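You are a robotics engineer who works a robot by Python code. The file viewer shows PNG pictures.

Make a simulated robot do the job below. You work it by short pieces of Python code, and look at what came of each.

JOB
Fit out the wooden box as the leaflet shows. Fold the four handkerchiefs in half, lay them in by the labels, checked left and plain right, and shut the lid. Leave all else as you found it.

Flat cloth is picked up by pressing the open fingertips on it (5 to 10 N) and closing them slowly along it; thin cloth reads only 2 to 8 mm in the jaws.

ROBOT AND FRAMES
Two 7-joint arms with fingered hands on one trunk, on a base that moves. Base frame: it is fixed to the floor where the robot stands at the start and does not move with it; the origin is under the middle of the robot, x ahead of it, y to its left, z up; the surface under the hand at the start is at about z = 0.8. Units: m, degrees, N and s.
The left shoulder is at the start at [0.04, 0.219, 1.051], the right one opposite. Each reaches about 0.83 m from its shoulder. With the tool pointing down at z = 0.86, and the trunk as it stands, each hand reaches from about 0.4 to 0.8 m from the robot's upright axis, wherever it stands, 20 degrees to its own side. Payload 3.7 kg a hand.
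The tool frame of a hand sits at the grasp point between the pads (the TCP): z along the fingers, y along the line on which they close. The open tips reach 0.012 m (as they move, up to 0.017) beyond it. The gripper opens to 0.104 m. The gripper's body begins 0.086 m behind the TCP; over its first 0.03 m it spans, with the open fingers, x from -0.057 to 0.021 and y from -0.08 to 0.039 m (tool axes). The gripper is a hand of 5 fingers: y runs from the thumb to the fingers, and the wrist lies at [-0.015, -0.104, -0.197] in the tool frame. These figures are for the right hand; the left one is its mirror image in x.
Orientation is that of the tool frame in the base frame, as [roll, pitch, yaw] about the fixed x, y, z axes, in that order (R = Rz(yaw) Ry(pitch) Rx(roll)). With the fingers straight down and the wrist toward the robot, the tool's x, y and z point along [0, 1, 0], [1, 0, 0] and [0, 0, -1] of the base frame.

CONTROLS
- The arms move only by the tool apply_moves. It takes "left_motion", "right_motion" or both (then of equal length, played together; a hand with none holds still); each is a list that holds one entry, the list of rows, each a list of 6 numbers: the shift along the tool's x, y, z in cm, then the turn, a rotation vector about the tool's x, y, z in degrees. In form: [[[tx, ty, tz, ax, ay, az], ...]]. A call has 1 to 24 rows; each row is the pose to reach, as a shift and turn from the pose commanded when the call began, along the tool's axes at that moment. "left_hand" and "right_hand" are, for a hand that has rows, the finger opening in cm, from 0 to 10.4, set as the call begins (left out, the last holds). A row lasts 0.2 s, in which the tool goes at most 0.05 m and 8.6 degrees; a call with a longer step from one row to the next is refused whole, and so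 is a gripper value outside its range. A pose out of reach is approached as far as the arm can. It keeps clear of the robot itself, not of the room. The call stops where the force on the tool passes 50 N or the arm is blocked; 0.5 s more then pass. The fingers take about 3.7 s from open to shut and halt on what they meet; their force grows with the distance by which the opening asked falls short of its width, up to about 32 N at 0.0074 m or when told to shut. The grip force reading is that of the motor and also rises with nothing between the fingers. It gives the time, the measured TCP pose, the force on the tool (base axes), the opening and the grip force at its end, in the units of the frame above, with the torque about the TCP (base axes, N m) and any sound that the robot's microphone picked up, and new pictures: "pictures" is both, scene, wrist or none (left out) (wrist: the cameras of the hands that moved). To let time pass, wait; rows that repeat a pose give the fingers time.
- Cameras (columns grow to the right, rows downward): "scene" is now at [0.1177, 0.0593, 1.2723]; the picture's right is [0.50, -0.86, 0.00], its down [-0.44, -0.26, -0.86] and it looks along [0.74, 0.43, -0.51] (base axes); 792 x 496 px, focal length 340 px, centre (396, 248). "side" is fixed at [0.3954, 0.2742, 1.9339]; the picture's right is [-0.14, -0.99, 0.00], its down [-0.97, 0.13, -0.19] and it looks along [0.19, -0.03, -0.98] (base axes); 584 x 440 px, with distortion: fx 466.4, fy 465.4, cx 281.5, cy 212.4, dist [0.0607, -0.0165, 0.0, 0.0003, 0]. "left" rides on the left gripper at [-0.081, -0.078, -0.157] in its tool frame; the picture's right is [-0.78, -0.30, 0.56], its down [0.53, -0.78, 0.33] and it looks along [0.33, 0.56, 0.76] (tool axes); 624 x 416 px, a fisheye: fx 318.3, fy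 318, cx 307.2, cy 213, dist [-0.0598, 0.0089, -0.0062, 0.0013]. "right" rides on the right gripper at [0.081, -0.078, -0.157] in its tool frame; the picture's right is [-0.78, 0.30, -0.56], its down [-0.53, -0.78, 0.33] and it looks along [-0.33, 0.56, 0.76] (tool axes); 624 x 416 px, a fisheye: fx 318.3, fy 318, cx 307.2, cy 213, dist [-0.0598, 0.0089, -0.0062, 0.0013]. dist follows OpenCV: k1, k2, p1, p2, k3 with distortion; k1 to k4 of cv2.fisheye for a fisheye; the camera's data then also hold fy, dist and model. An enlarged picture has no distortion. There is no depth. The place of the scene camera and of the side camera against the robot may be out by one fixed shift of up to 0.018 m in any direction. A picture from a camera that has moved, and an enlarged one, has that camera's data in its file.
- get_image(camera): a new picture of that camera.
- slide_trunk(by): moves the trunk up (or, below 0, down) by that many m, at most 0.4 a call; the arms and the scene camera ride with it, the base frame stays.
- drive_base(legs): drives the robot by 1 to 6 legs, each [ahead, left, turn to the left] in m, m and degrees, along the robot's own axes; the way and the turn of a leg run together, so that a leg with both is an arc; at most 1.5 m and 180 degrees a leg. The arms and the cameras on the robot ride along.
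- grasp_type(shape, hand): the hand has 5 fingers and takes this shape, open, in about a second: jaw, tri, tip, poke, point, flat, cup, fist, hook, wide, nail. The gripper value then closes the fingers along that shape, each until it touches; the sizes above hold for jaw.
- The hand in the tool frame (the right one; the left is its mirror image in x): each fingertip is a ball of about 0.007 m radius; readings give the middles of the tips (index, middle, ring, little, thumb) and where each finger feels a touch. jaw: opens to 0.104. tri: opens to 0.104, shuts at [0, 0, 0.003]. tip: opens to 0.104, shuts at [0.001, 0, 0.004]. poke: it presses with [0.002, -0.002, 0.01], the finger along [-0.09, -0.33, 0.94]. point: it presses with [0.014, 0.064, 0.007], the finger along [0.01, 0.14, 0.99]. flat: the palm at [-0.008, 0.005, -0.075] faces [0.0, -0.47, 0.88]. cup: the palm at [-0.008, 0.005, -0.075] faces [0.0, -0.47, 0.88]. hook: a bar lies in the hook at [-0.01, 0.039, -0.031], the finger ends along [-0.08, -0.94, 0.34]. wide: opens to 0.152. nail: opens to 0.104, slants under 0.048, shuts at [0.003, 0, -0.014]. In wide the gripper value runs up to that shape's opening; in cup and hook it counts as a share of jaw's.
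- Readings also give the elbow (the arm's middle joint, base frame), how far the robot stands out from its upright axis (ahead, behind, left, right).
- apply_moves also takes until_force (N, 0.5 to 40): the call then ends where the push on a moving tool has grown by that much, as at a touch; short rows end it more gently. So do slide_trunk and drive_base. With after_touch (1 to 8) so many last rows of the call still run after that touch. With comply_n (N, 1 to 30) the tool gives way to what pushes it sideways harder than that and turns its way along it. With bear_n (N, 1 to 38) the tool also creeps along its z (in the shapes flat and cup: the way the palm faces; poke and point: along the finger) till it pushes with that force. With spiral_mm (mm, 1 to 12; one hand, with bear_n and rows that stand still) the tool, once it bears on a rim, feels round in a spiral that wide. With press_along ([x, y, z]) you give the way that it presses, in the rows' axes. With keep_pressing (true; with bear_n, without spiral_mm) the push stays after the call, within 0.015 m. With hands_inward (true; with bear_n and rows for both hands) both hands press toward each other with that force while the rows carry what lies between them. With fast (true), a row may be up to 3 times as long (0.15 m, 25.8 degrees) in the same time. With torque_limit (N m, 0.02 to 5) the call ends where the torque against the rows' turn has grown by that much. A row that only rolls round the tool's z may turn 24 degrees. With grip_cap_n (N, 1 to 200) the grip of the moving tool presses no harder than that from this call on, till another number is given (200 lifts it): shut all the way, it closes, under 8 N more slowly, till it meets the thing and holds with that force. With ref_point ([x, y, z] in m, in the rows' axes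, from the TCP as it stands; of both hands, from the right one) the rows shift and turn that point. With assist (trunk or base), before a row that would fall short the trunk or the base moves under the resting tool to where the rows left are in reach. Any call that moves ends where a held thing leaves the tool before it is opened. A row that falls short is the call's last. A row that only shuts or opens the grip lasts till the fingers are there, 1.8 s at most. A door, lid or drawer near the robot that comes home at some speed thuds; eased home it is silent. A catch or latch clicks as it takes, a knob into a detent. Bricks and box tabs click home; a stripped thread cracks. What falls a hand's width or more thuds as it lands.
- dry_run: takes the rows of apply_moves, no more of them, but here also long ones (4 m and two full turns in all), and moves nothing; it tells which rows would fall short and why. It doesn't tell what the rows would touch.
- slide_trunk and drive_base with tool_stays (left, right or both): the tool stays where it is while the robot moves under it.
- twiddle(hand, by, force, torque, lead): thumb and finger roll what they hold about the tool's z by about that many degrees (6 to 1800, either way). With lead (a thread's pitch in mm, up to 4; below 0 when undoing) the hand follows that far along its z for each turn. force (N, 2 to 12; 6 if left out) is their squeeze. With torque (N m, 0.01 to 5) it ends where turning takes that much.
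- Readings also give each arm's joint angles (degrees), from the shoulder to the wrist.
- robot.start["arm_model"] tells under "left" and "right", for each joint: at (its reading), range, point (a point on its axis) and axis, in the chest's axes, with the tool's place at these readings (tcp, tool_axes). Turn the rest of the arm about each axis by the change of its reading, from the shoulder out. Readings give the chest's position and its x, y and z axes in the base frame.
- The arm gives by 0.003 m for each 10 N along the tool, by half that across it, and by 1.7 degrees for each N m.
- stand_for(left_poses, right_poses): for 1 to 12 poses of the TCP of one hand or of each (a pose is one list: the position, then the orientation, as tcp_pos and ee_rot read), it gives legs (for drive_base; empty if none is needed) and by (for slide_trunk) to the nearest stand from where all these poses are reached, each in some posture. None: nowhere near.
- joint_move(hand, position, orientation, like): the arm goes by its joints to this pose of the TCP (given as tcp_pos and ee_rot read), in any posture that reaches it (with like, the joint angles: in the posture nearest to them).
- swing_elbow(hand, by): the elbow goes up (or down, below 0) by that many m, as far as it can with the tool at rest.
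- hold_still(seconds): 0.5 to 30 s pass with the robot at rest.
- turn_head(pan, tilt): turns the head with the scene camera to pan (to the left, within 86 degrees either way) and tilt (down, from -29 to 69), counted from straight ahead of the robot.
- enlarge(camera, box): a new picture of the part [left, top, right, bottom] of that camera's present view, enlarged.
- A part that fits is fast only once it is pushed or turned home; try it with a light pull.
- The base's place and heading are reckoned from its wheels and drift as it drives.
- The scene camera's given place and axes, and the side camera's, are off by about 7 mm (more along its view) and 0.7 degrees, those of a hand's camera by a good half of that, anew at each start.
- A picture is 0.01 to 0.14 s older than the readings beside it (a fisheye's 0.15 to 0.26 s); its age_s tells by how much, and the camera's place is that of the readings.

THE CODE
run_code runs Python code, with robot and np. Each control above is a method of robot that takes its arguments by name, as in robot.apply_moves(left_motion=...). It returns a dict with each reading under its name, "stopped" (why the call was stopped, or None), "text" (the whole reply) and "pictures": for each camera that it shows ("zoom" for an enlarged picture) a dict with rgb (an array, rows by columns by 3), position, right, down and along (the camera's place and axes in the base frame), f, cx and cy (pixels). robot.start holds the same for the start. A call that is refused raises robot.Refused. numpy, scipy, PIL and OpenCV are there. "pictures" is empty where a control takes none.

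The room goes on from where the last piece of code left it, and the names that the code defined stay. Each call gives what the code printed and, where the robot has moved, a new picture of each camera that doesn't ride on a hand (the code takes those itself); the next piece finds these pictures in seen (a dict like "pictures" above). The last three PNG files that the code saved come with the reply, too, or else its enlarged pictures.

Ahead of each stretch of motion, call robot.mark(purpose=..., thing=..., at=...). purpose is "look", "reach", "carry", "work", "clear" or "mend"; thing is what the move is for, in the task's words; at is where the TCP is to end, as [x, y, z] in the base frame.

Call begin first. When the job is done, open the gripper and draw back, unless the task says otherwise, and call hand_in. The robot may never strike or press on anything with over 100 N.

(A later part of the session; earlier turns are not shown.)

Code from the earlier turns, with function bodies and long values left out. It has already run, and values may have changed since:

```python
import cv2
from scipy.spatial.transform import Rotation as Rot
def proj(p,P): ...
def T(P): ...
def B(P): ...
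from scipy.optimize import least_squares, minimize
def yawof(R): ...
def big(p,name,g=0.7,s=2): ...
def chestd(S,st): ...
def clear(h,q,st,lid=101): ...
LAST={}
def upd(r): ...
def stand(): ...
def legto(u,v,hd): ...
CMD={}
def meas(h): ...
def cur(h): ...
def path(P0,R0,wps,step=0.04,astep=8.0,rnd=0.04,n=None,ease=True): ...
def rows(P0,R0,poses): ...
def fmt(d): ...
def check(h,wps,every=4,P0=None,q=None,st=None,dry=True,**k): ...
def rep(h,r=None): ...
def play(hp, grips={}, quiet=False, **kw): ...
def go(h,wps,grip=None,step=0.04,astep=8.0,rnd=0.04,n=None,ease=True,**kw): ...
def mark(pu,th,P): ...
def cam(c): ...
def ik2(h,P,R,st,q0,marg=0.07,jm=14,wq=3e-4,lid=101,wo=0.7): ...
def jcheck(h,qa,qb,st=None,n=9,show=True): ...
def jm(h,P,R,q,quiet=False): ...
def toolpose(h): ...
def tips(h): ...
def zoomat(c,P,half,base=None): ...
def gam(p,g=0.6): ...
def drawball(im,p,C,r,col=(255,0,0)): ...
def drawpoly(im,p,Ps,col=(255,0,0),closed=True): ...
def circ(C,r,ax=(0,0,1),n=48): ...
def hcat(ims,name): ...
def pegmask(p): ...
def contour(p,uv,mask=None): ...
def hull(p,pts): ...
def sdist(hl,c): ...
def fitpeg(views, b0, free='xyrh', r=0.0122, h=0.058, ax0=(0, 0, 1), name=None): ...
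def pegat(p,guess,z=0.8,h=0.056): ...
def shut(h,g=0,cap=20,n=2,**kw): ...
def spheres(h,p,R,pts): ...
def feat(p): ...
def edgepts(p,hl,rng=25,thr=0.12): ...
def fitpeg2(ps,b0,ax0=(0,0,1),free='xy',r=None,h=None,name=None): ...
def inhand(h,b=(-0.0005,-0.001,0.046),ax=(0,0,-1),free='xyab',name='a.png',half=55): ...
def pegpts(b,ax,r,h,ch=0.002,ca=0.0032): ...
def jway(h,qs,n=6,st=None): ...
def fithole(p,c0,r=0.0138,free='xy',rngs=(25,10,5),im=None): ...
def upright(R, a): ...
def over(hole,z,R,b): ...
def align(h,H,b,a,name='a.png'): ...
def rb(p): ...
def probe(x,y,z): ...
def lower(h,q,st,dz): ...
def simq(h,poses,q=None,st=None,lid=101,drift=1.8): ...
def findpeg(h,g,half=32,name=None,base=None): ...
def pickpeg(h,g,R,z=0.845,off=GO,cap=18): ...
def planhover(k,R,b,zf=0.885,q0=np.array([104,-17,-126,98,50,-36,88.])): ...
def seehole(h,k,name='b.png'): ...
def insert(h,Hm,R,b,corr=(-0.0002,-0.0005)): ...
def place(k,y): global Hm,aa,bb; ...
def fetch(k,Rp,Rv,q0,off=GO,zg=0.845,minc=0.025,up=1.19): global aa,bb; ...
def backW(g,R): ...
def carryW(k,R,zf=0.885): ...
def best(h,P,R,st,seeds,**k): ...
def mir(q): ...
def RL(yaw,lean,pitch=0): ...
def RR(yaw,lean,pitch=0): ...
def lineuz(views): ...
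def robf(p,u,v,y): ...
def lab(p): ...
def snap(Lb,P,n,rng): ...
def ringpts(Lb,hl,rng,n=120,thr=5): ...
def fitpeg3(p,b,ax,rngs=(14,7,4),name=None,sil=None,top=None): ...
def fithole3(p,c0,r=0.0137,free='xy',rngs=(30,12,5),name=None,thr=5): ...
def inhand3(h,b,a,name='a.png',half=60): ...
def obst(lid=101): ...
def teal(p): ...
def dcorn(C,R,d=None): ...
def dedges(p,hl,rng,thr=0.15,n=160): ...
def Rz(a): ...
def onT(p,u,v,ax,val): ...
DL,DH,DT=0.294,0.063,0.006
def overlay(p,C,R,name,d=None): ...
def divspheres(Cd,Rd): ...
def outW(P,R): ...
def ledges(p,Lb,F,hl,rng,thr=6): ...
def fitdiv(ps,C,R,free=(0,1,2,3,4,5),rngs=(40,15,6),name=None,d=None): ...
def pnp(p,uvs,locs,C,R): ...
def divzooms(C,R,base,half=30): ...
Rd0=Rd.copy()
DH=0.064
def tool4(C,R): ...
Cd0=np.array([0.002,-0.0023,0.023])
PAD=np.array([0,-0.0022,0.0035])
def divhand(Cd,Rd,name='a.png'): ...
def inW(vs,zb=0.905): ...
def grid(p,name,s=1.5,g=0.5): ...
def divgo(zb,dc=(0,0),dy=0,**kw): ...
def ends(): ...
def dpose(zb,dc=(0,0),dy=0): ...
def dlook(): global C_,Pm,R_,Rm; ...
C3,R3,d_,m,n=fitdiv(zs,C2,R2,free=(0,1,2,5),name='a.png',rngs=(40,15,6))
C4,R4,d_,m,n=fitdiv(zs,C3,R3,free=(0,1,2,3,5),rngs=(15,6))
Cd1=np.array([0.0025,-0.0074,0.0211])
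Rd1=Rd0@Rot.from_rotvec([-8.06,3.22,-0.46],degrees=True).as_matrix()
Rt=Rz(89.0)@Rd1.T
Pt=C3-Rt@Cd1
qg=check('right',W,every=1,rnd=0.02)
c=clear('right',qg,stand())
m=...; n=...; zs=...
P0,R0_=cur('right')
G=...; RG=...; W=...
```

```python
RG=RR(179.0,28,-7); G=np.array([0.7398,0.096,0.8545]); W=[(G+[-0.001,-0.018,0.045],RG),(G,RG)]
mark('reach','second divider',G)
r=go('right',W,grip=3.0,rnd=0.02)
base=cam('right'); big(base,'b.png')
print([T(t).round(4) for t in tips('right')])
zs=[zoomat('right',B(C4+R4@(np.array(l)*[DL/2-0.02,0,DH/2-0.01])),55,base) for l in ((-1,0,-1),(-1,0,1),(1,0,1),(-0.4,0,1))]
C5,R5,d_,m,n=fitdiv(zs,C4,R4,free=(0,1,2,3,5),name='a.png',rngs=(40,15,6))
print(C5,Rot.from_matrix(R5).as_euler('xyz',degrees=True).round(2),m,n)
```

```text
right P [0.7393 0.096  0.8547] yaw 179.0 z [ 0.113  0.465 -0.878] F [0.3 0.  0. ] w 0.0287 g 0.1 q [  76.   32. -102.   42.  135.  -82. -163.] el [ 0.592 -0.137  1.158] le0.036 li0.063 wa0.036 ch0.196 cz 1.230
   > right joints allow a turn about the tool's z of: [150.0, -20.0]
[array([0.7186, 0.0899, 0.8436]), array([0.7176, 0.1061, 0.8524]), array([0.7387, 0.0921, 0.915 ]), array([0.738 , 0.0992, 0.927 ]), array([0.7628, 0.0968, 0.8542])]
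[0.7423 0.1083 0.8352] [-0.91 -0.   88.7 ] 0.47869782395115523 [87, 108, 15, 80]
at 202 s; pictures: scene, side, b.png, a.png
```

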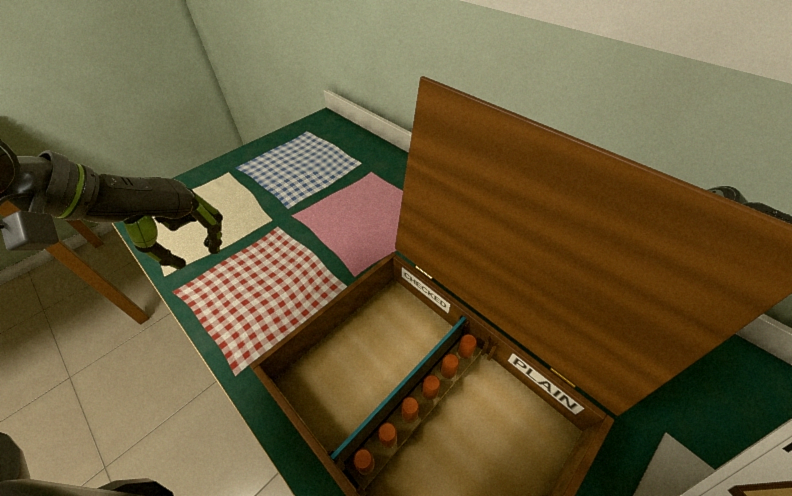

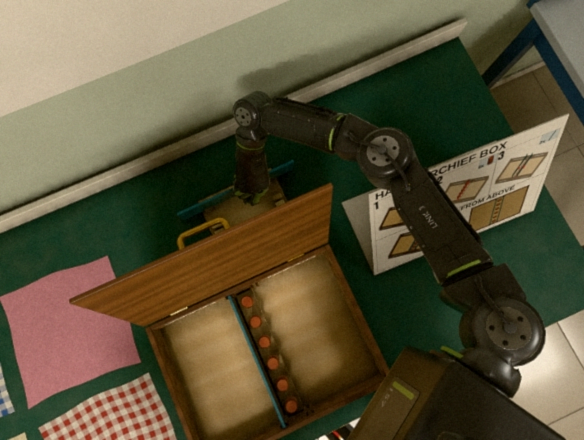

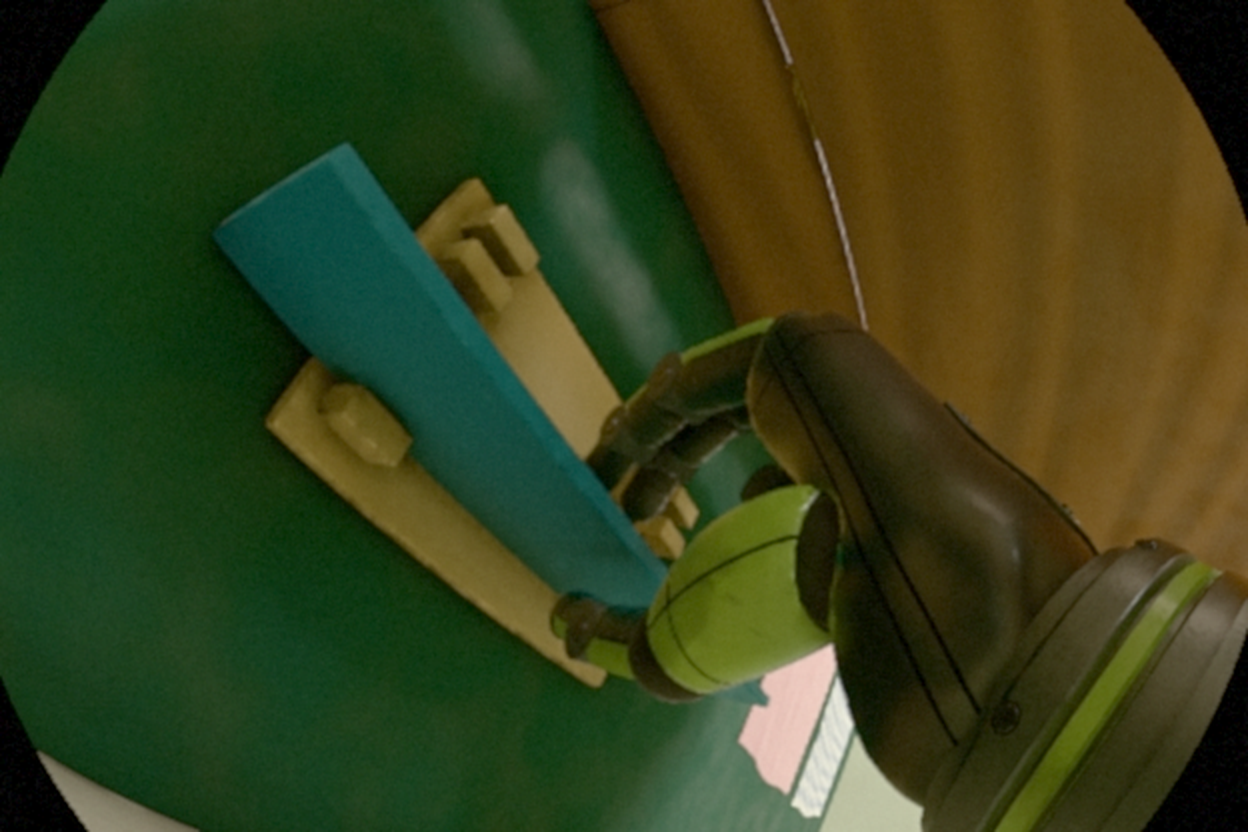

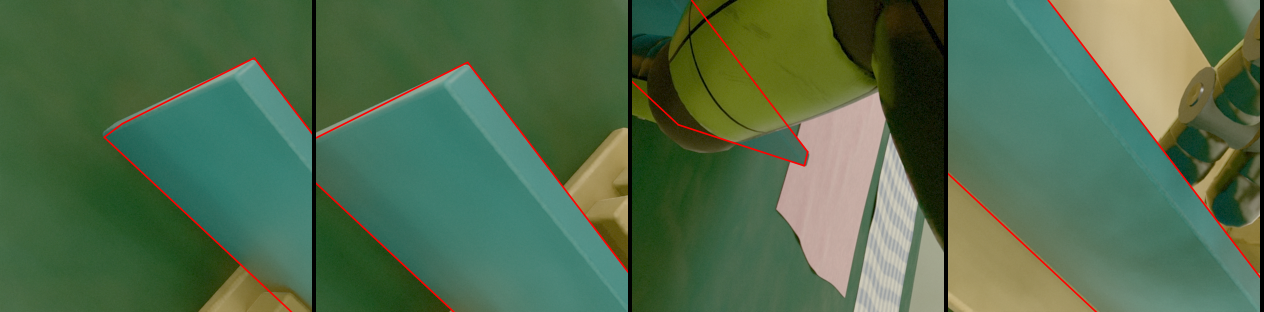

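```python
mark('reach','second divider',G)
r=shut('right',0,cap=200,n=2)
P,R=cur('right')
mark('carry','second divider',P+[0,0,0.045])
r=go('right',[(P+[0,0,0.02],R),(P+[-0.003,-0.005,0.05],R)],step=0.02,rnd=0.005)
base=cam('right'); big(base,'b.png')
```

```text
right P [0.7389 0.0974 0.8558] yaw 179.1 z [ 0.113  0.47  -0.876] F [-0.5  1.   2. ] w 0.0 g 32.0 q [  76.   32. -102.   43.  135.  -82. -163.] el [ 0.592 -0.138  1.158] le0.036 li0.063 wa0.037 ch0.196 cz 1.230
   > left_mean force: [-0.44, -0.24, -0.03]
   > right_mean force: [0.09, 0.18, 0.39]
   > right_touch: [[0.0111, 0.0044, 0.0044], [-0.0082, 0.0039, 0.0039], -, -, [0.0021, -0.0024, 0.0029]]
   > right joints allow a turn about the tool's z of: [150.0, -20.0]
right P [0.7373 0.0913 0.9048] yaw 179.0 z [ 0.116  0.468 -0.876] F [ 0.  -0.2 -0.8] w 0.0 g 32.2 q [  81.   38. -101.   52.  133.  -83. -156.] el [ 0.596 -0.165  1.185] le0.063 li0.080 wa0.038 ch0.208 cz 1.230
   > right_touch: [[0.0113, 0.0044, 0.004], [-0.0087, 0.0029, 0.0042], -, -, [0.0031, -0.0025, 0.0033]]
   > right joints allow a turn about the tool's z of: [160.0, -30.0]
at 205 s; pictures: scene, side, b.png
```

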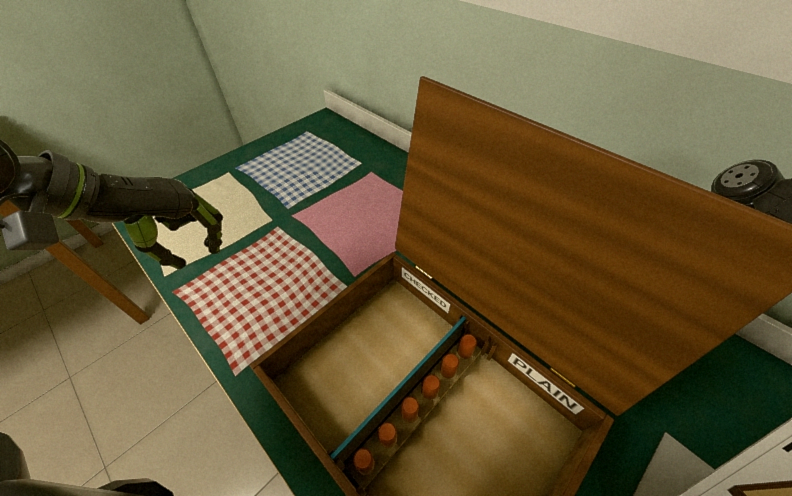

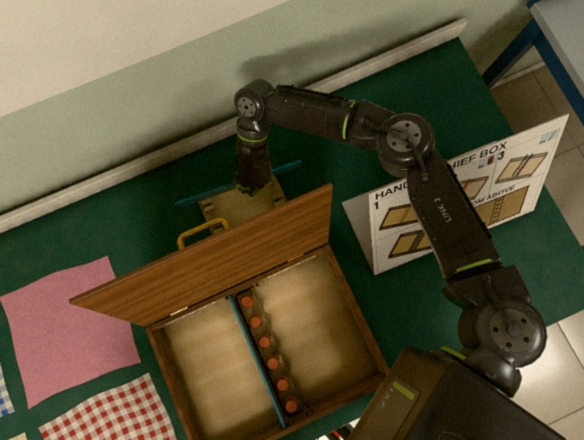

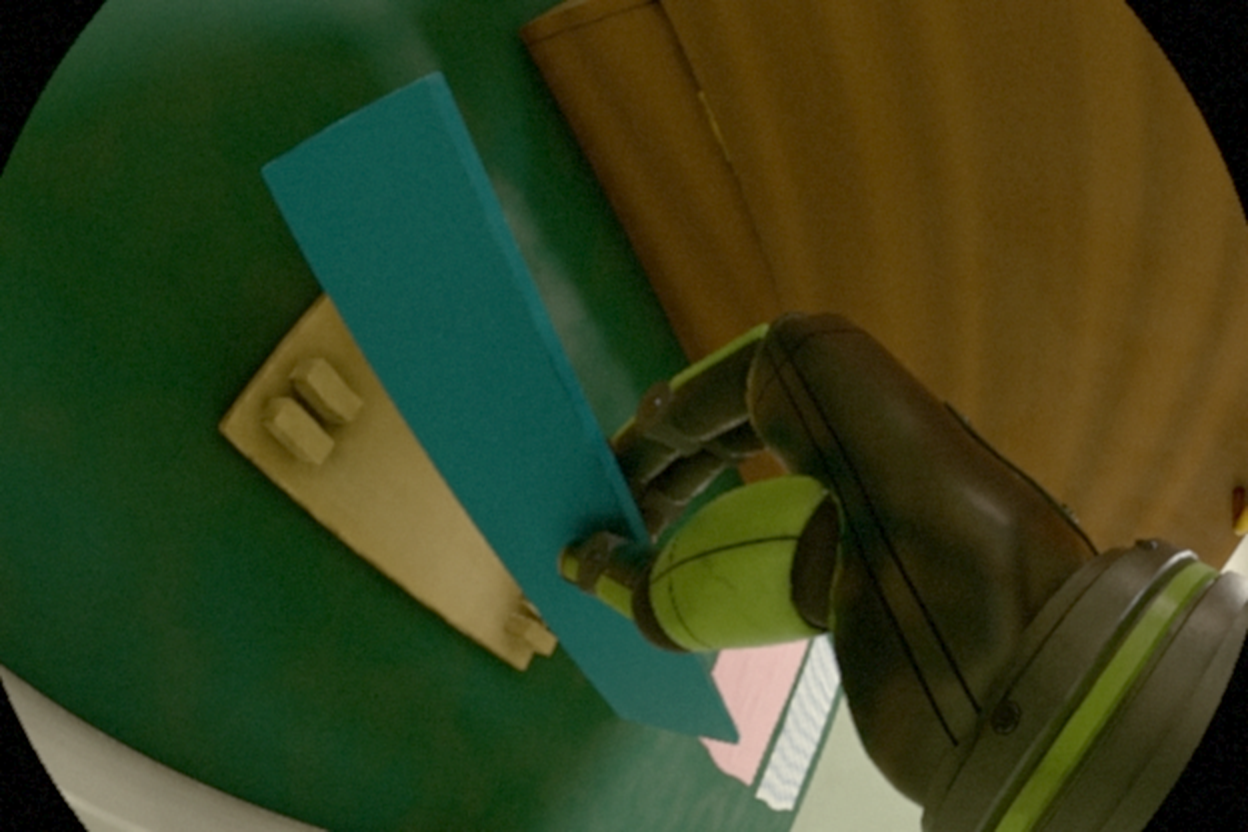

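```python
Pm,Rm=meas('right')
C_,R_,e=pnp(base,np.array([(264,170),(428,76),(622,718),(738,741)])/2,[(-1,-1,-1),(-1,-1,1),(1,-1,-1),(1,-1,1)],C5+[0,-0.005,0.05],R5); print(e)
C_,R_,*_=fitdiv(divzooms(C_,R_,base,40),C_,R_,rngs=(40,15))
C_,R_,d_,m,n=fitdiv(divzooms(C_,R_,base,30),C_,R_,name='a.png',rngs=(20,6))
Cd,Rd=Rm.T@(C_-Pm),Rm.T@R_
print(C_,Rot.from_matrix(R_).as_euler('xyz',degrees=True).round(2),m,n,'in tool',Cd,Rot.from_matrix(Rd0.T@Rd).as_rotvec(degrees=True).round(2))
EXTRA={'right':divspheres(Cd,Rd)}
P,R=cur('right')
Wo=[([0.715,0.045,0.995],RR(174,25,-3)),([0.70,-0.05,1.11],RR(152,24)),([0.66,-0.13,1.19],RR(122,22))]
qo=check('right',Wo,every=1)
for t in np.linspace(0,1,5):
    st=(0.147*(1-t),0.048+t*(-0.07-0.048),28,1.23); print(np.round(st,3),fmt(clear('right',qo,st)))
```

```text
0.2766435462604022
[0.7426 0.0984 0.8862] [-4.74  2.25 79.61] 0.02531802089769587 [87, 102, 60, 66] in tool [ 0.0026 -0.0029  0.0203] [ 2.08  6.4  -9.23]
0 [0.732 0.081 0.924] [  82.   41. -100.   57.  132.  -84. -152.] e0.000 le0.071 li0.087 wa0.043 ch0.214 [ 0.6  -0.18  1.19]
1 [0.725 0.065 0.955] [  85.   45.  -98.   63.  132.  -86. -147.] e0.000 le0.084 li0.098 wa0.049 ch0.222 [ 0.59 -0.21  1.21]
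2 [0.718 0.048 0.987] [  88.   50.  -97.   68.  132.  -88. -141.] e0.000 le0.095 li0.104 wa0.054 ch0.229 [ 0.59 -0.23  1.22]
3 [0.712 0.027 1.016] [  90.   55.  -95.   73.  133.  -89. -135.] e0.000 le0.103 li0.094 wa0.062 ch0.237 [ 0.58 -0.25  1.23]
4 [0.709 0.004 1.044] [  92.   60.  -93.   77.  133.  -89. -129.] e0.000 le0.088 li0.085 wa0.071 ch0.244 [ 0.56 -0.28  1.24]
5 [ 0.705 -0.019  1.072] [  95.   65.  -91.   81.  134.  -90. -123.] e0.000 le0.075 li0.077 wa0.081 ch0.251 [ 0.55 -0.3   1.24]
6 [ 0.7   -0.042  1.099] [  97.   70.  -88.   84.  134.  -91. -116.] e0.000 le0.054 li0.073 wa0.094 ch0.257 [ 0.53 -0.33  1.24]
7 [ 0.693 -0.063  1.122] [  99.   75.  -86.   88.  134.  -91. -109.] e0.000 le0.041 li0.070 wa0.103 ch0.263 [ 0.52 -0.35  1.25]
8 [ 0.684 -0.082  1.142] [ 100.   80.  -84.   92.  133.  -90. -101.] e0.000 le0.044 li0.071 wa0.099 ch0.268 [ 0.5  -0.37  1.25]
9 [ 0.674 -0.102  1.162] [102.  84. -81.  95. 131. -90. -93.] e0.000 le0.061 li0.079 wa0.097 ch0.272 [ 0.48 -0.38  1.24]
10 [ 0.664 -0.121  1.181] [104.  88. -77.  98. 130. -91. -85.] e0.000 le0.077 li0.091 wa0.098 ch0.274 [ 0.46 -0.39  1.24]
11 [ 0.66 -0.13  1.19] [104.  89. -75. 100. 129. -91. -81.] e0.000 le0.086 li0.096 wa0.098 ch0.273 [ 0.45 -0.4   1.24]
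min le0.041 li0.070 wa0.043 ch0.214
every row is in reach
[ 0.147  0.048 28.     1.23 ] le0.086 li0.095 wa0.098 ch0.273
[ 0.11   0.018 28.     1.23 ] le0.080 li0.112 wa0.135 ch0.273
[ 0.074 -0.011 28.     1.23 ] le0.074 li0.142 wa0.172 ch0.273
[ 0.037 -0.041 28.     1.23 ] le0.068 li0.172 wa0.209 ch0.273
[ 0.   -0.07 28.    1.23] le0.061 li0.185 wa0.245 ch0.273
at 205 s; pictures: scene, side, a.png
```

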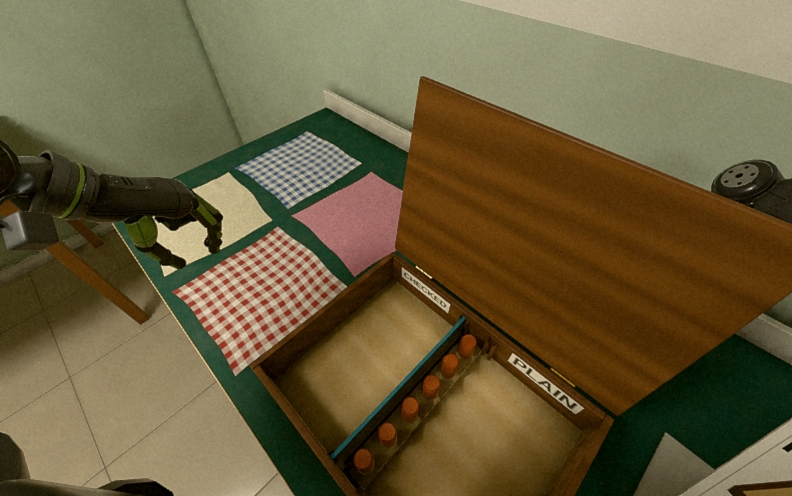

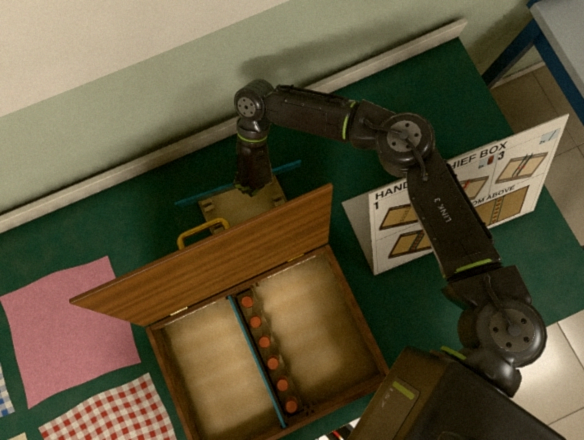

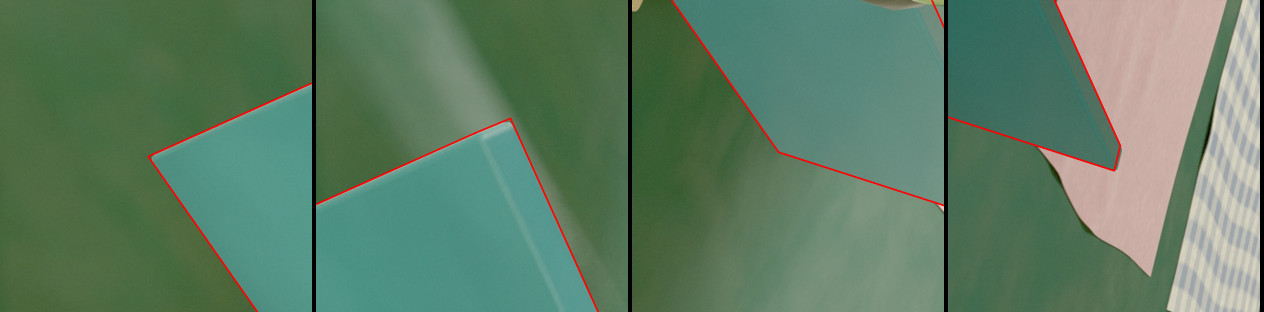

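```python
Wo=[([0.715,0.045,0.995],RR(174,25,-3)),([0.703,-0.045,1.125],RR(153,24)),([0.66,-0.13,1.195],RR(122,22))]
mark('carry','second divider',[0.372,0.185,0.96])
r=go('right',Wo)
if not r['stopped']:
    r=upd(robot.drive_base(legs=[legto(0.0,-0.065,28)])); CMD.clear(); print(r['stopped'],stand()); rep('right',r)
def dfit(base=None,name='a.png'):
    global Cd,Rd,C_,R_,Pm,Rm
    base=base or cam('right'); Pm,Rm=meas('right'); C_,R_=Pm+Rm@Cd,Rm@Rd
    C_,R_,*_=fitdiv(divzooms(C_,R_,base,50),C_,R_,rngs=(40,15))
    C_,R_,d_,m,n=fitdiv(divzooms(C_,R_,base,30),C_,R_,name=name,rngs=(20,6))
    print(C_,Rot.from_matrix(R_).as_euler('xyz',degrees=True).round(2),'med %.2f'%m,n,'in tool',Rm.T@(C_-Pm),Rot.from_matrix(Rd0.T@Rm.T@R_).as_rotvec(degrees=True).round(2))
    if m<0.4 and sorted(n)[1]>15: Cd,Rd=Rm.T@(C_-Pm),Rm.T@R_; print('taken')
dfit()
print(tool4([0.372,0.18,0.92],Rz(-1.8)))
```

```text
right P [ 0.6597 -0.1305  1.1952] yaw 122.1 z [ 0.315  0.2   -0.928] F [ 0.4  0.2 -0.7] w 0.0 g 31.7 q [118.  89. -89.  98. 130. -92. -81.] el [ 0.452 -0.397  1.243] le0.092 li0.098 wa0.098 ch0.275 cz 1.229
   > right_touch: [[0.01, 0.0032, 0.0031], [-0.0084, 0.0038, 0.0038], -, -, [0.001, -0.0014, 0.0025]]
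   > right joints allow a turn about the tool's z of: [160.0, -110.0]
None (np.float64(0.006325926329146241), np.float64(-0.06315562252150013), np.float64(28.271811938014974), np.float64(1.229))
right P [ 0.5213 -0.2372  1.1959] yaw 122.6 z [ 0.315  0.203 -0.927] F [ 0.   0.  -0.6] w 0.0 g 31.8 q [118.  89. -89.  98. 130. -92. -81.] el [ 0.317 -0.504  1.243] le0.067 li0.179 wa0.237 ch0.275 cz 1.229
   > right_touch: [[0.0096, 0.0038, 0.0037], [-0.0088, 0.0038, 0.0036], -, -, [-0.0003, -0.0023, 0.003]]
[ 0.5261 -0.2337  1.1697] [-0.33 10.01 31.59] med 0.11 [97, 53, 56, 2] in tool [0.0043 0.0004 0.0265] [-0.39  7.21 -1.08]
taken
(array([0.3616, 0.1797, 0.9448]), array([[-0.8478,  0.0132,  0.5301],
       [ 0.0133,  0.9999, -0.0035],
       [-0.5301,  0.0041, -0.8479]]))
at 211 s; pictures: scene, side, a.png
```

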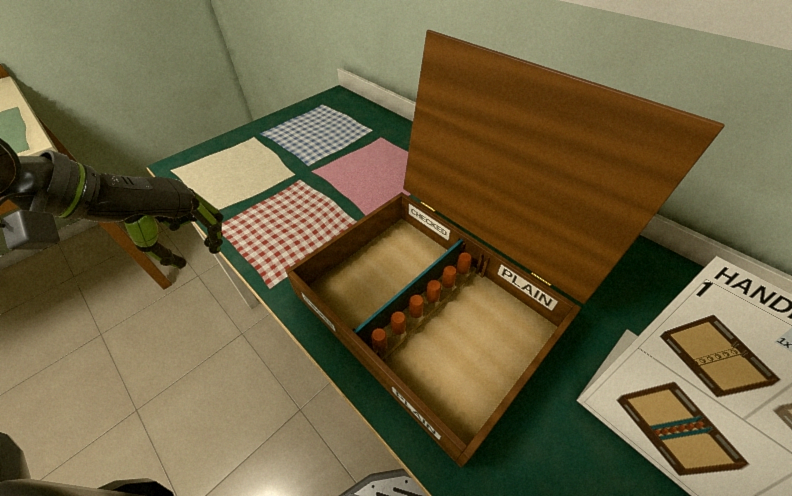

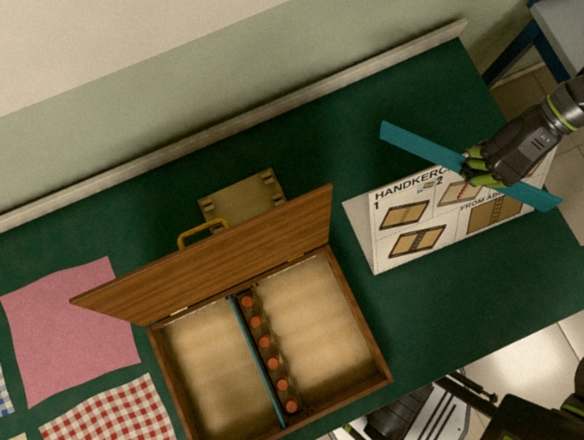

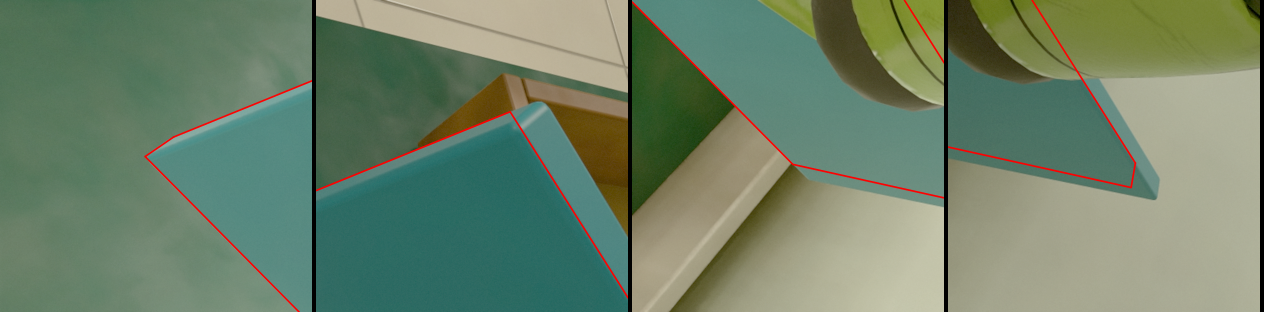

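```python
base=cam('right')
zs=divzooms(C_,R_,base,30)
print(zs[0]['rgb'].shape)
ims=[gam(z,0.55) for z in zs]
hcat([cv2.resize(i,None,fx=0.5,fy=0.5,interpolation=cv2.INTER_AREA) for i in ims],'a.png')
def zpnp(obs,C,R):
    def f(x): return np.concatenate([(proj(p,B(x[:3]+(np.array(l)*[DL/2,DT/2,DH/2])@(R@Rot.from_rotvec(x[3:]).as_matrix()).T))[0]-np.array(uv))*2000/p['f'] for p,uv,l in obs])
    s=least_squares(f,np.r_[C,0,0,0],x_scale=[.001]*3+[.01]*3); return s.x[:3],R@Rot.from_rotvec(s.x[3:]).as_matrix(),np.abs(s.fun).max()
big(base,'b.png')
```

```text
(624, 624, 3)
at 211 s; pictures: a.png, b.png
```

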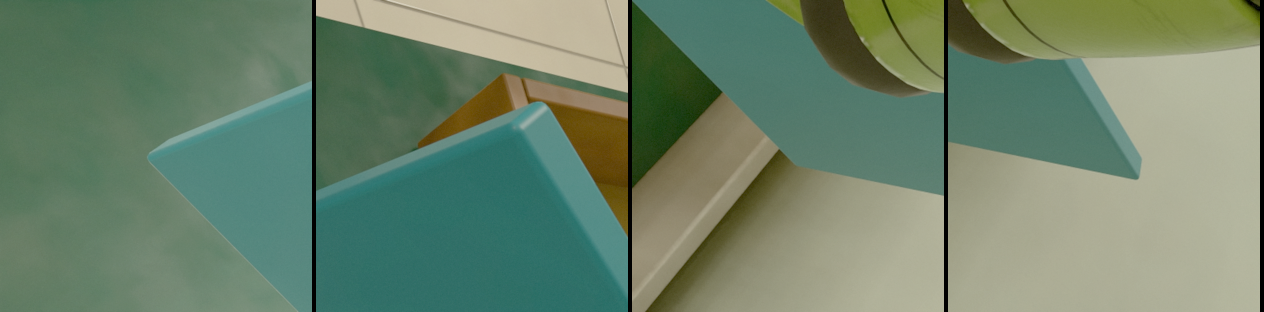

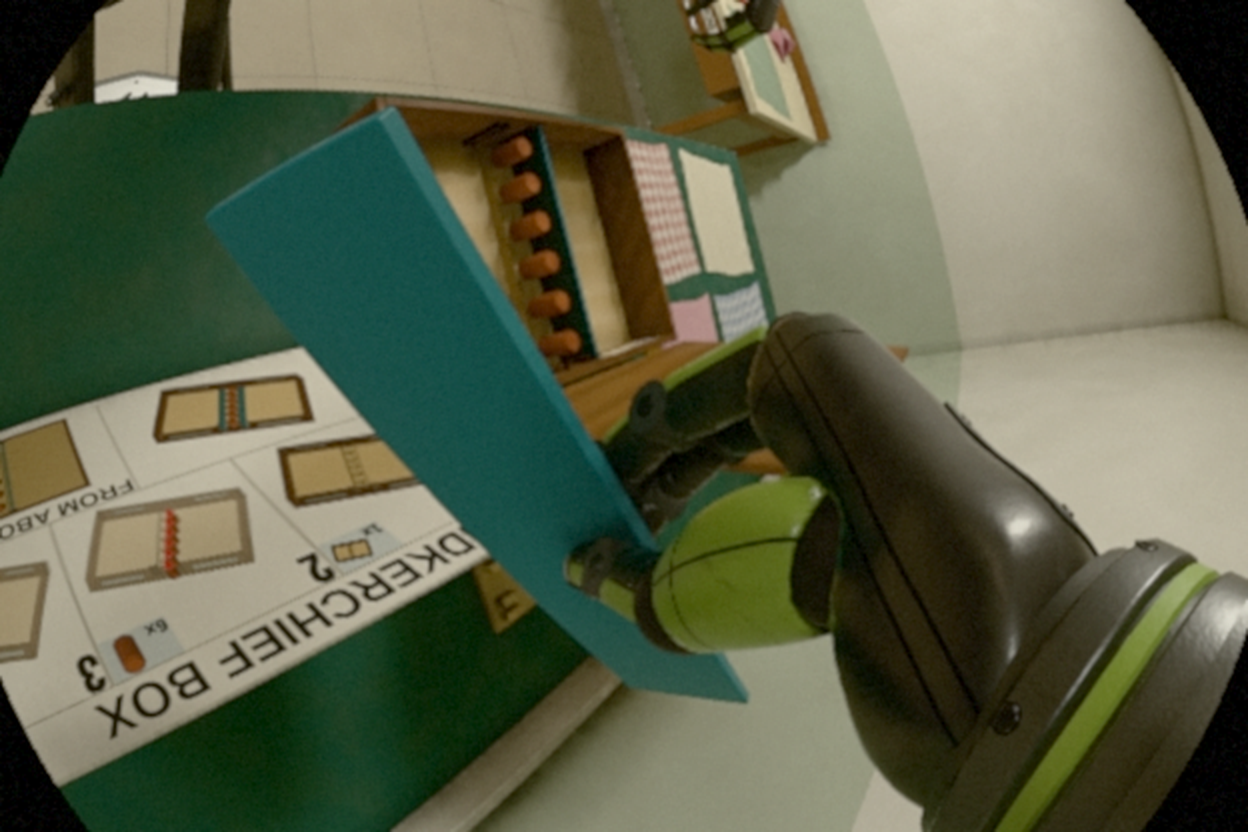

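```python
C_,R_,e=zpnp([(zs[0],(294,316),(-1,-1,-1)),(zs[1],(402,252),(-1,-1,1)),(zs[1],(456,198),(-1,1,1)),(zs[2],(326,330),(1,-1,-1)),(zs[3],(382,360),(1,-1,1))],C_,R_); print(e)
Cd,Rd=Rm.T@(C_-Pm),Rm.T@R_
def dfit(base=None,name='a.png',rn=((40,15),(20,6))):
    global Cd,Rd,C_,R_,Pm,Rm
    base=base or cam('right'); Pm,Rm=meas('right'); C_,R_=Pm+Rm@Cd,Rm@Rd
    if len(rn)>1: C_,R_,*_=fitdiv(divzooms(C_,R_,base,50),C_,R_,rngs=rn[0])
    C_,R_,d_,m,n=fitdiv(divzooms(C_,R_,base,30),C_,R_,name=name,rngs=rn[-1])
    print(C_,Rot.from_matrix(R_).as_euler('xyz',degrees=True).round(2),'med %.2f'%m,n,'in tool',Rm.T@(C_-Pm),Rot.from_matrix(Rd0.T@Rm.T@R_).as_rotvec(degrees=True).round(2))
    if m<0.4 and min(n)>15: Cd,Rd=Rm.T@(C_-Pm),Rm.T@R_; print('taken')
dfit(base,rn=((15,6),))
EXTRA={'right':divspheres(Cd,Rd)}
Wi=[tool4([0.44,-0.19,1.16],Rz(38)),tool4([0.392,-0.04,1.09],Rz(38)),tool4([0.364,0.10,1.0],Rz(15)),tool4([0.369,0.178,0.902+DH/2],Rz(-1.5))]
for w in Wi: print(w[0],yawof(w[1]),w[1][:,2])
qi=check('right',Wi,every=2)
```

```text
7.936649627218538
[ 0.5281 -0.2357  1.1762] [-1.53 10.18 31.71] med 0.08 [101, 105, 91, 75] in tool [ 0.0013 -0.0024  0.0207] [-1.6   7.39 -0.89]
taken
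[ 0.4311 -0.1947  1.1783] 128.93420851437972 [ 0.4011  0.3517 -0.8459]
[ 0.3831 -0.0447  1.1083] 128.93420851437972 [ 0.4011  0.3517 -0.8459]
[0.3539 0.0991 1.0183] 105.93420851437972 [ 0.5066  0.167  -0.8459]
[0.3591 0.18   0.9523] 89.43420851437972 [ 0.5332  0.0163 -0.8459]
1 [ 0.466 -0.211  1.185] [116.  97. -86. 115. 132. -83. -81.] e0.000 le0.056 li0.102 wa0.308 ch0.243 [ 0.28 -0.53  1.22]
3 [ 0.42  -0.16   1.162] [112.  99. -86. 130. 130. -70. -77.] e0.000 le0.061 li0.052 wa0.358 ch0.182 [ 0.27 -0.53  1.22]
5 [ 0.398 -0.092  1.13 ] [105.  90. -87. 138. 119. -56. -65.] e0.000 le0.106 li0.036 wa0.380 ch0.132 [ 0.31 -0.51  1.24]
7 [ 0.379 -0.025  1.095] [ 99.  76. -90. 142.  94. -45. -39.] e0.000 le0.150 li0.043 wa0.393 ch0.108 [ 0.37 -0.46  1.24]
9 [0.366 0.041 1.055] [ 92.  56. -93. 143.  56. -50.   2.] e0.003 le0.141 li0.034 wa0.391 ch0.085 [ 0.44 -0.37  1.24]
11 [0.356 0.105 1.012] [ 82.  36. -93. 136.  36. -67.  23.] e0.000 le0.094 li0.030 wa0.387 ch0.094 [ 0.46 -0.26  1.19]
13 [0.358 0.166 0.963] [ 73.  20. -94. 122.  24. -77.  33.] e0.000 le0.074 li0.015 wa0.388 ch0.120 [ 0.45 -0.18  1.14]
14 [0.359 0.18  0.952] [ 71.  17. -93. 118.  22. -79.  34.] e0.000 le0.075 li0.012 wa0.387 ch0.127 [ 0.44 -0.17  1.13]
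min le0.052 li0.012 wa0.270 ch0.085
every row is in reach
at 211 s; pictures: scene, side, a.png
```

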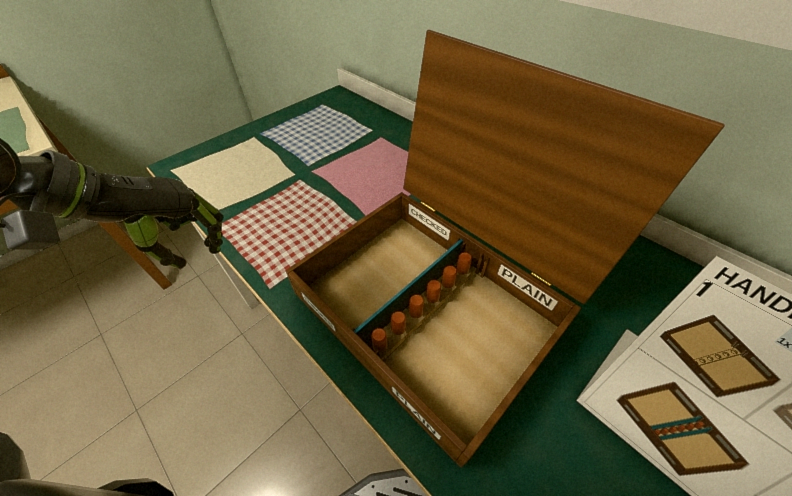

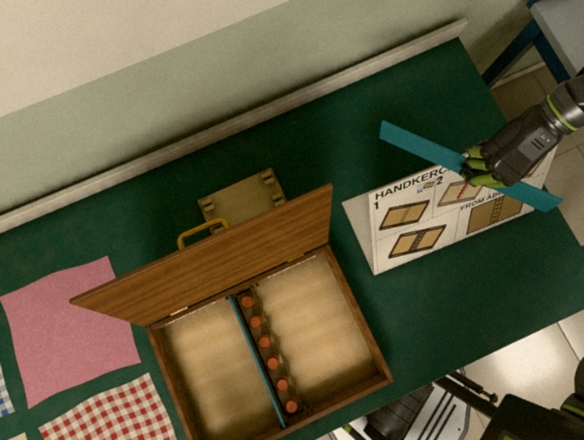

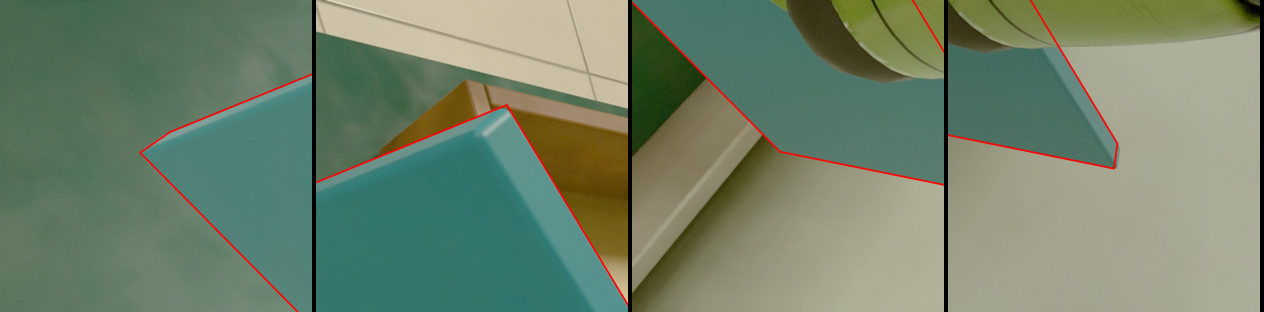

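```python
Ry=lambda a: Rot.from_euler('y',a,degrees=True).as_matrix()
Wi=[tool4([0.44,-0.19,1.16],Rz(38)@Ry(9)),tool4([0.392,-0.04,1.085],Rz(40)@Ry(9)),tool4([0.364,0.10,0.995],Rz(16)@Ry(6)),tool4([0.368,0.178,0.902+DH/2],Rz(-1.5))]
P,R=cur('right'); o=simq('right',path(P,R,Wi)); print(max(x[0][3] for x in o),max(x[1] for x in o),fmt({k:min(x[2][k] for x in o) for k in o[0][2]}),[round(x[2]['lid'],3) for x in o])
if max(x[1] for x in o)<0.002:
    mark('carry','second divider',Wi[-1][0])
    r=go('right',Wi)
    base=cam('right'); big(base,'b.png'); dfit(base)
```

```text
137.91436484559216 0.000281669093974086 le0.032 li0.013 wa0.270 ch0.100 [np.float64(0.132), np.float64(0.101), np.float64(0.075), np.float64(0.052), np.float64(0.035), np.float64(0.038), np.float64(0.045), np.float64(0.046), np.float64(0.042), np.float64(0.038), np.float64(0.035), np.float64(0.031), np.float64(0.023), np.float64(0.015), np.float64(0.013)]
right P [0.359  0.182  0.9512] yaw 89.6 z [ 0.533  0.018 -0.846] F [ 0.4 -0.  -0.9] w 0.0 g 31.8 q [  81.   16. -103.  118.   25.  -75.   44.] el [ 0.448 -0.151  1.177] le0.096 li0.011 wa0.386 ch0.126 cz 1.230
   > right_touch: [[0.0087, 0.0029, 0.0026], [-0.0083, 0.0037, 0.0044], -, -, [-0.0014, -0.003, 0.0022]]
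   > right joints allow a turn about the tool's z of: [50.0, -180.0]
[0.3715 0.1832 0.933 ] [ 1.12 -0.55  3.7 ] med 0.11 [45, 84, 16, 15] in tool [-0.0008  0.0008  0.0221] [-0.2   6.96  4.13]
at 214 s; pictures: scene, side, b.png, a.png
```

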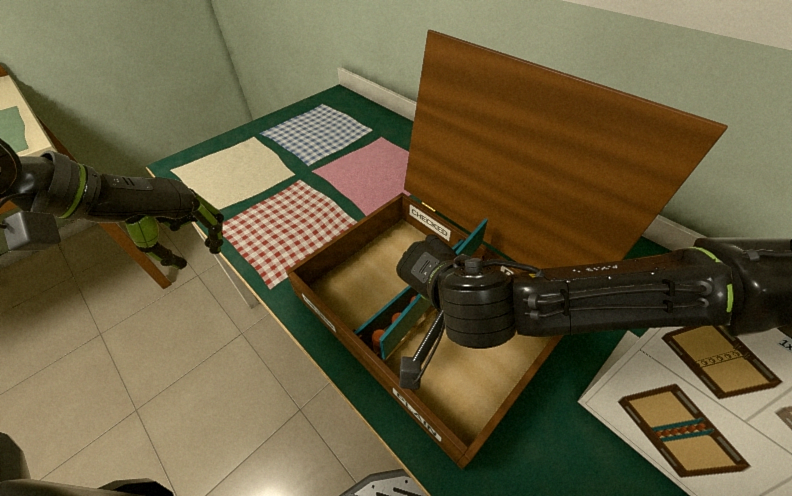

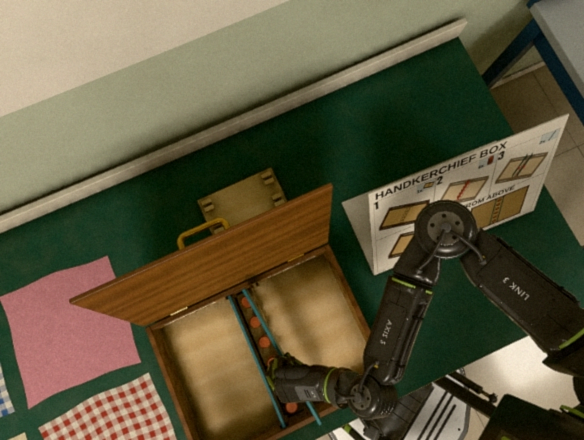

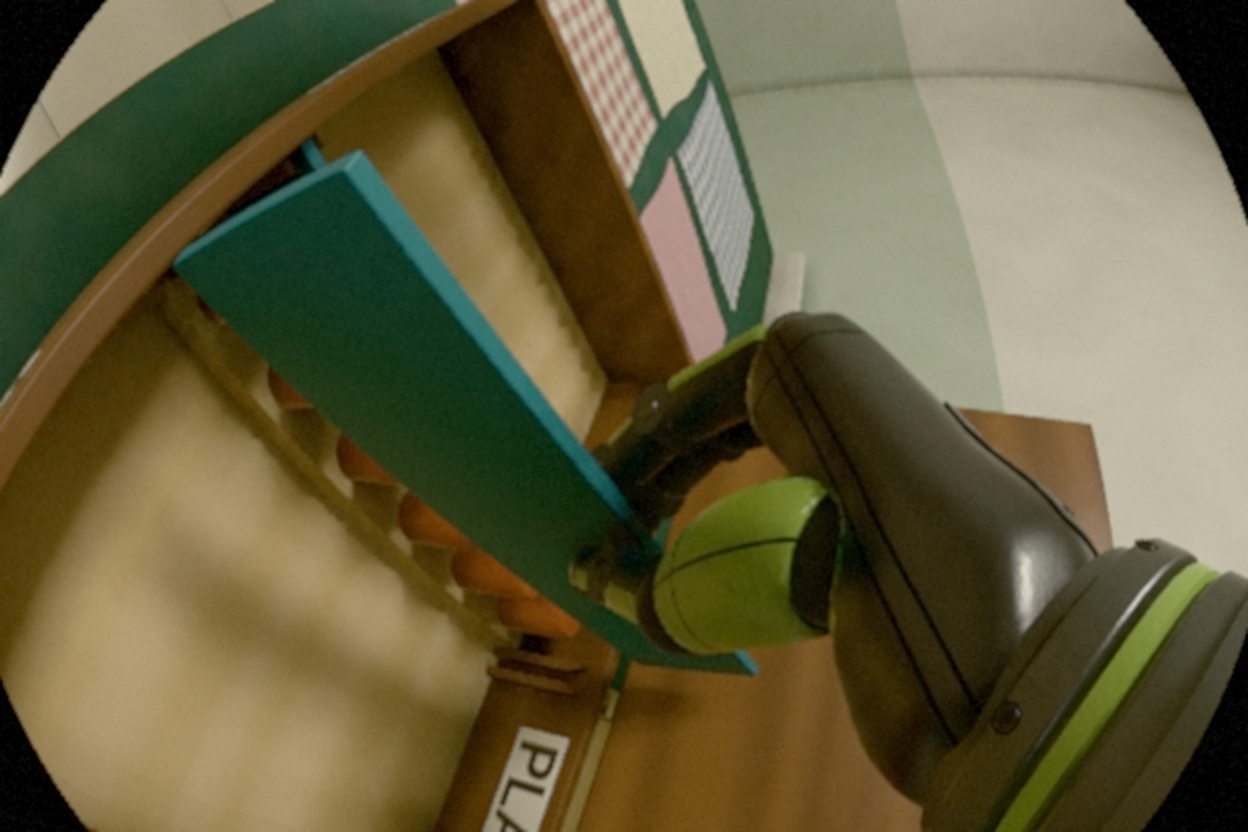

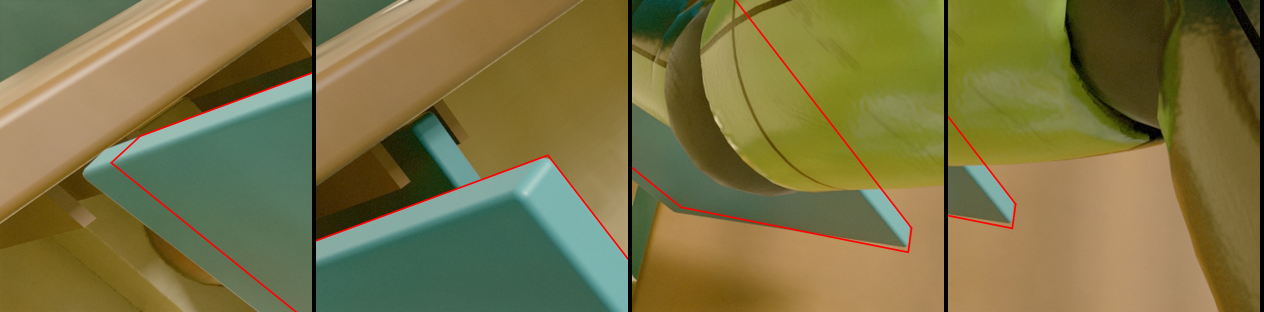

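```python
Pm,Rm=meas('right')
C_,R_,e=pnp(base,np.array([(175,265),(343,171),(362,149),(640,664),(755,675)])/2,[(-1,-1,-1),(-1,-1,1),(-1,1,1),(1,-1,-1),(1,-1,1)],C_,R_); print(e)
Cd,Rd=Rm.T@(C_-Pm),Rm.T@R_
dfit(base,rn=((25,10),(15,6)))
print(LAST['right_fingertips'])
z1=zoomat('right',B([0.233,0.184,0.866]),30,base); z2=zoomat('right',B([0.514,0.1755,0.866]),22,base); z3=zoomat('right',B([0.233,0.243,0.868]),25,base)
ims=[]
for z,c in((z1,[0.2331,0.2431-0.0585,0.867]),(z2,[0.5143,0.2340-0.0585,0.867]),(z3,[0.2262,0.2424,0.873])):
    im=gam(z,0.5); uv=proj(z,B(c))[0]; cv2.circle(im,(int(uv[0]),int(uv[1])),5,(255,0,0),2); ims.append(im)
hcat(ims[:2],'b.png'); hcat(ims[2:],'c.png')
```

```text
0.11619770489835446
[0.37   0.1796 0.9351] [-1.57  0.34  4.53] med 0.05 [44, 90, 0, 18] in tool [-0.0008 -0.0028  0.0194] [-2.87  7.75  5.12]
[[0.0086, 0.007, 0.0035], [-0.0088, 0.0086, 0.0043], [-0.0249, -0.0043, -0.0654], [-0.0376, -0.0056, -0.0711], [-0.0009, -0.007, 0.0026]]
at 214 s; pictures: a.png, b.png, c.png
```

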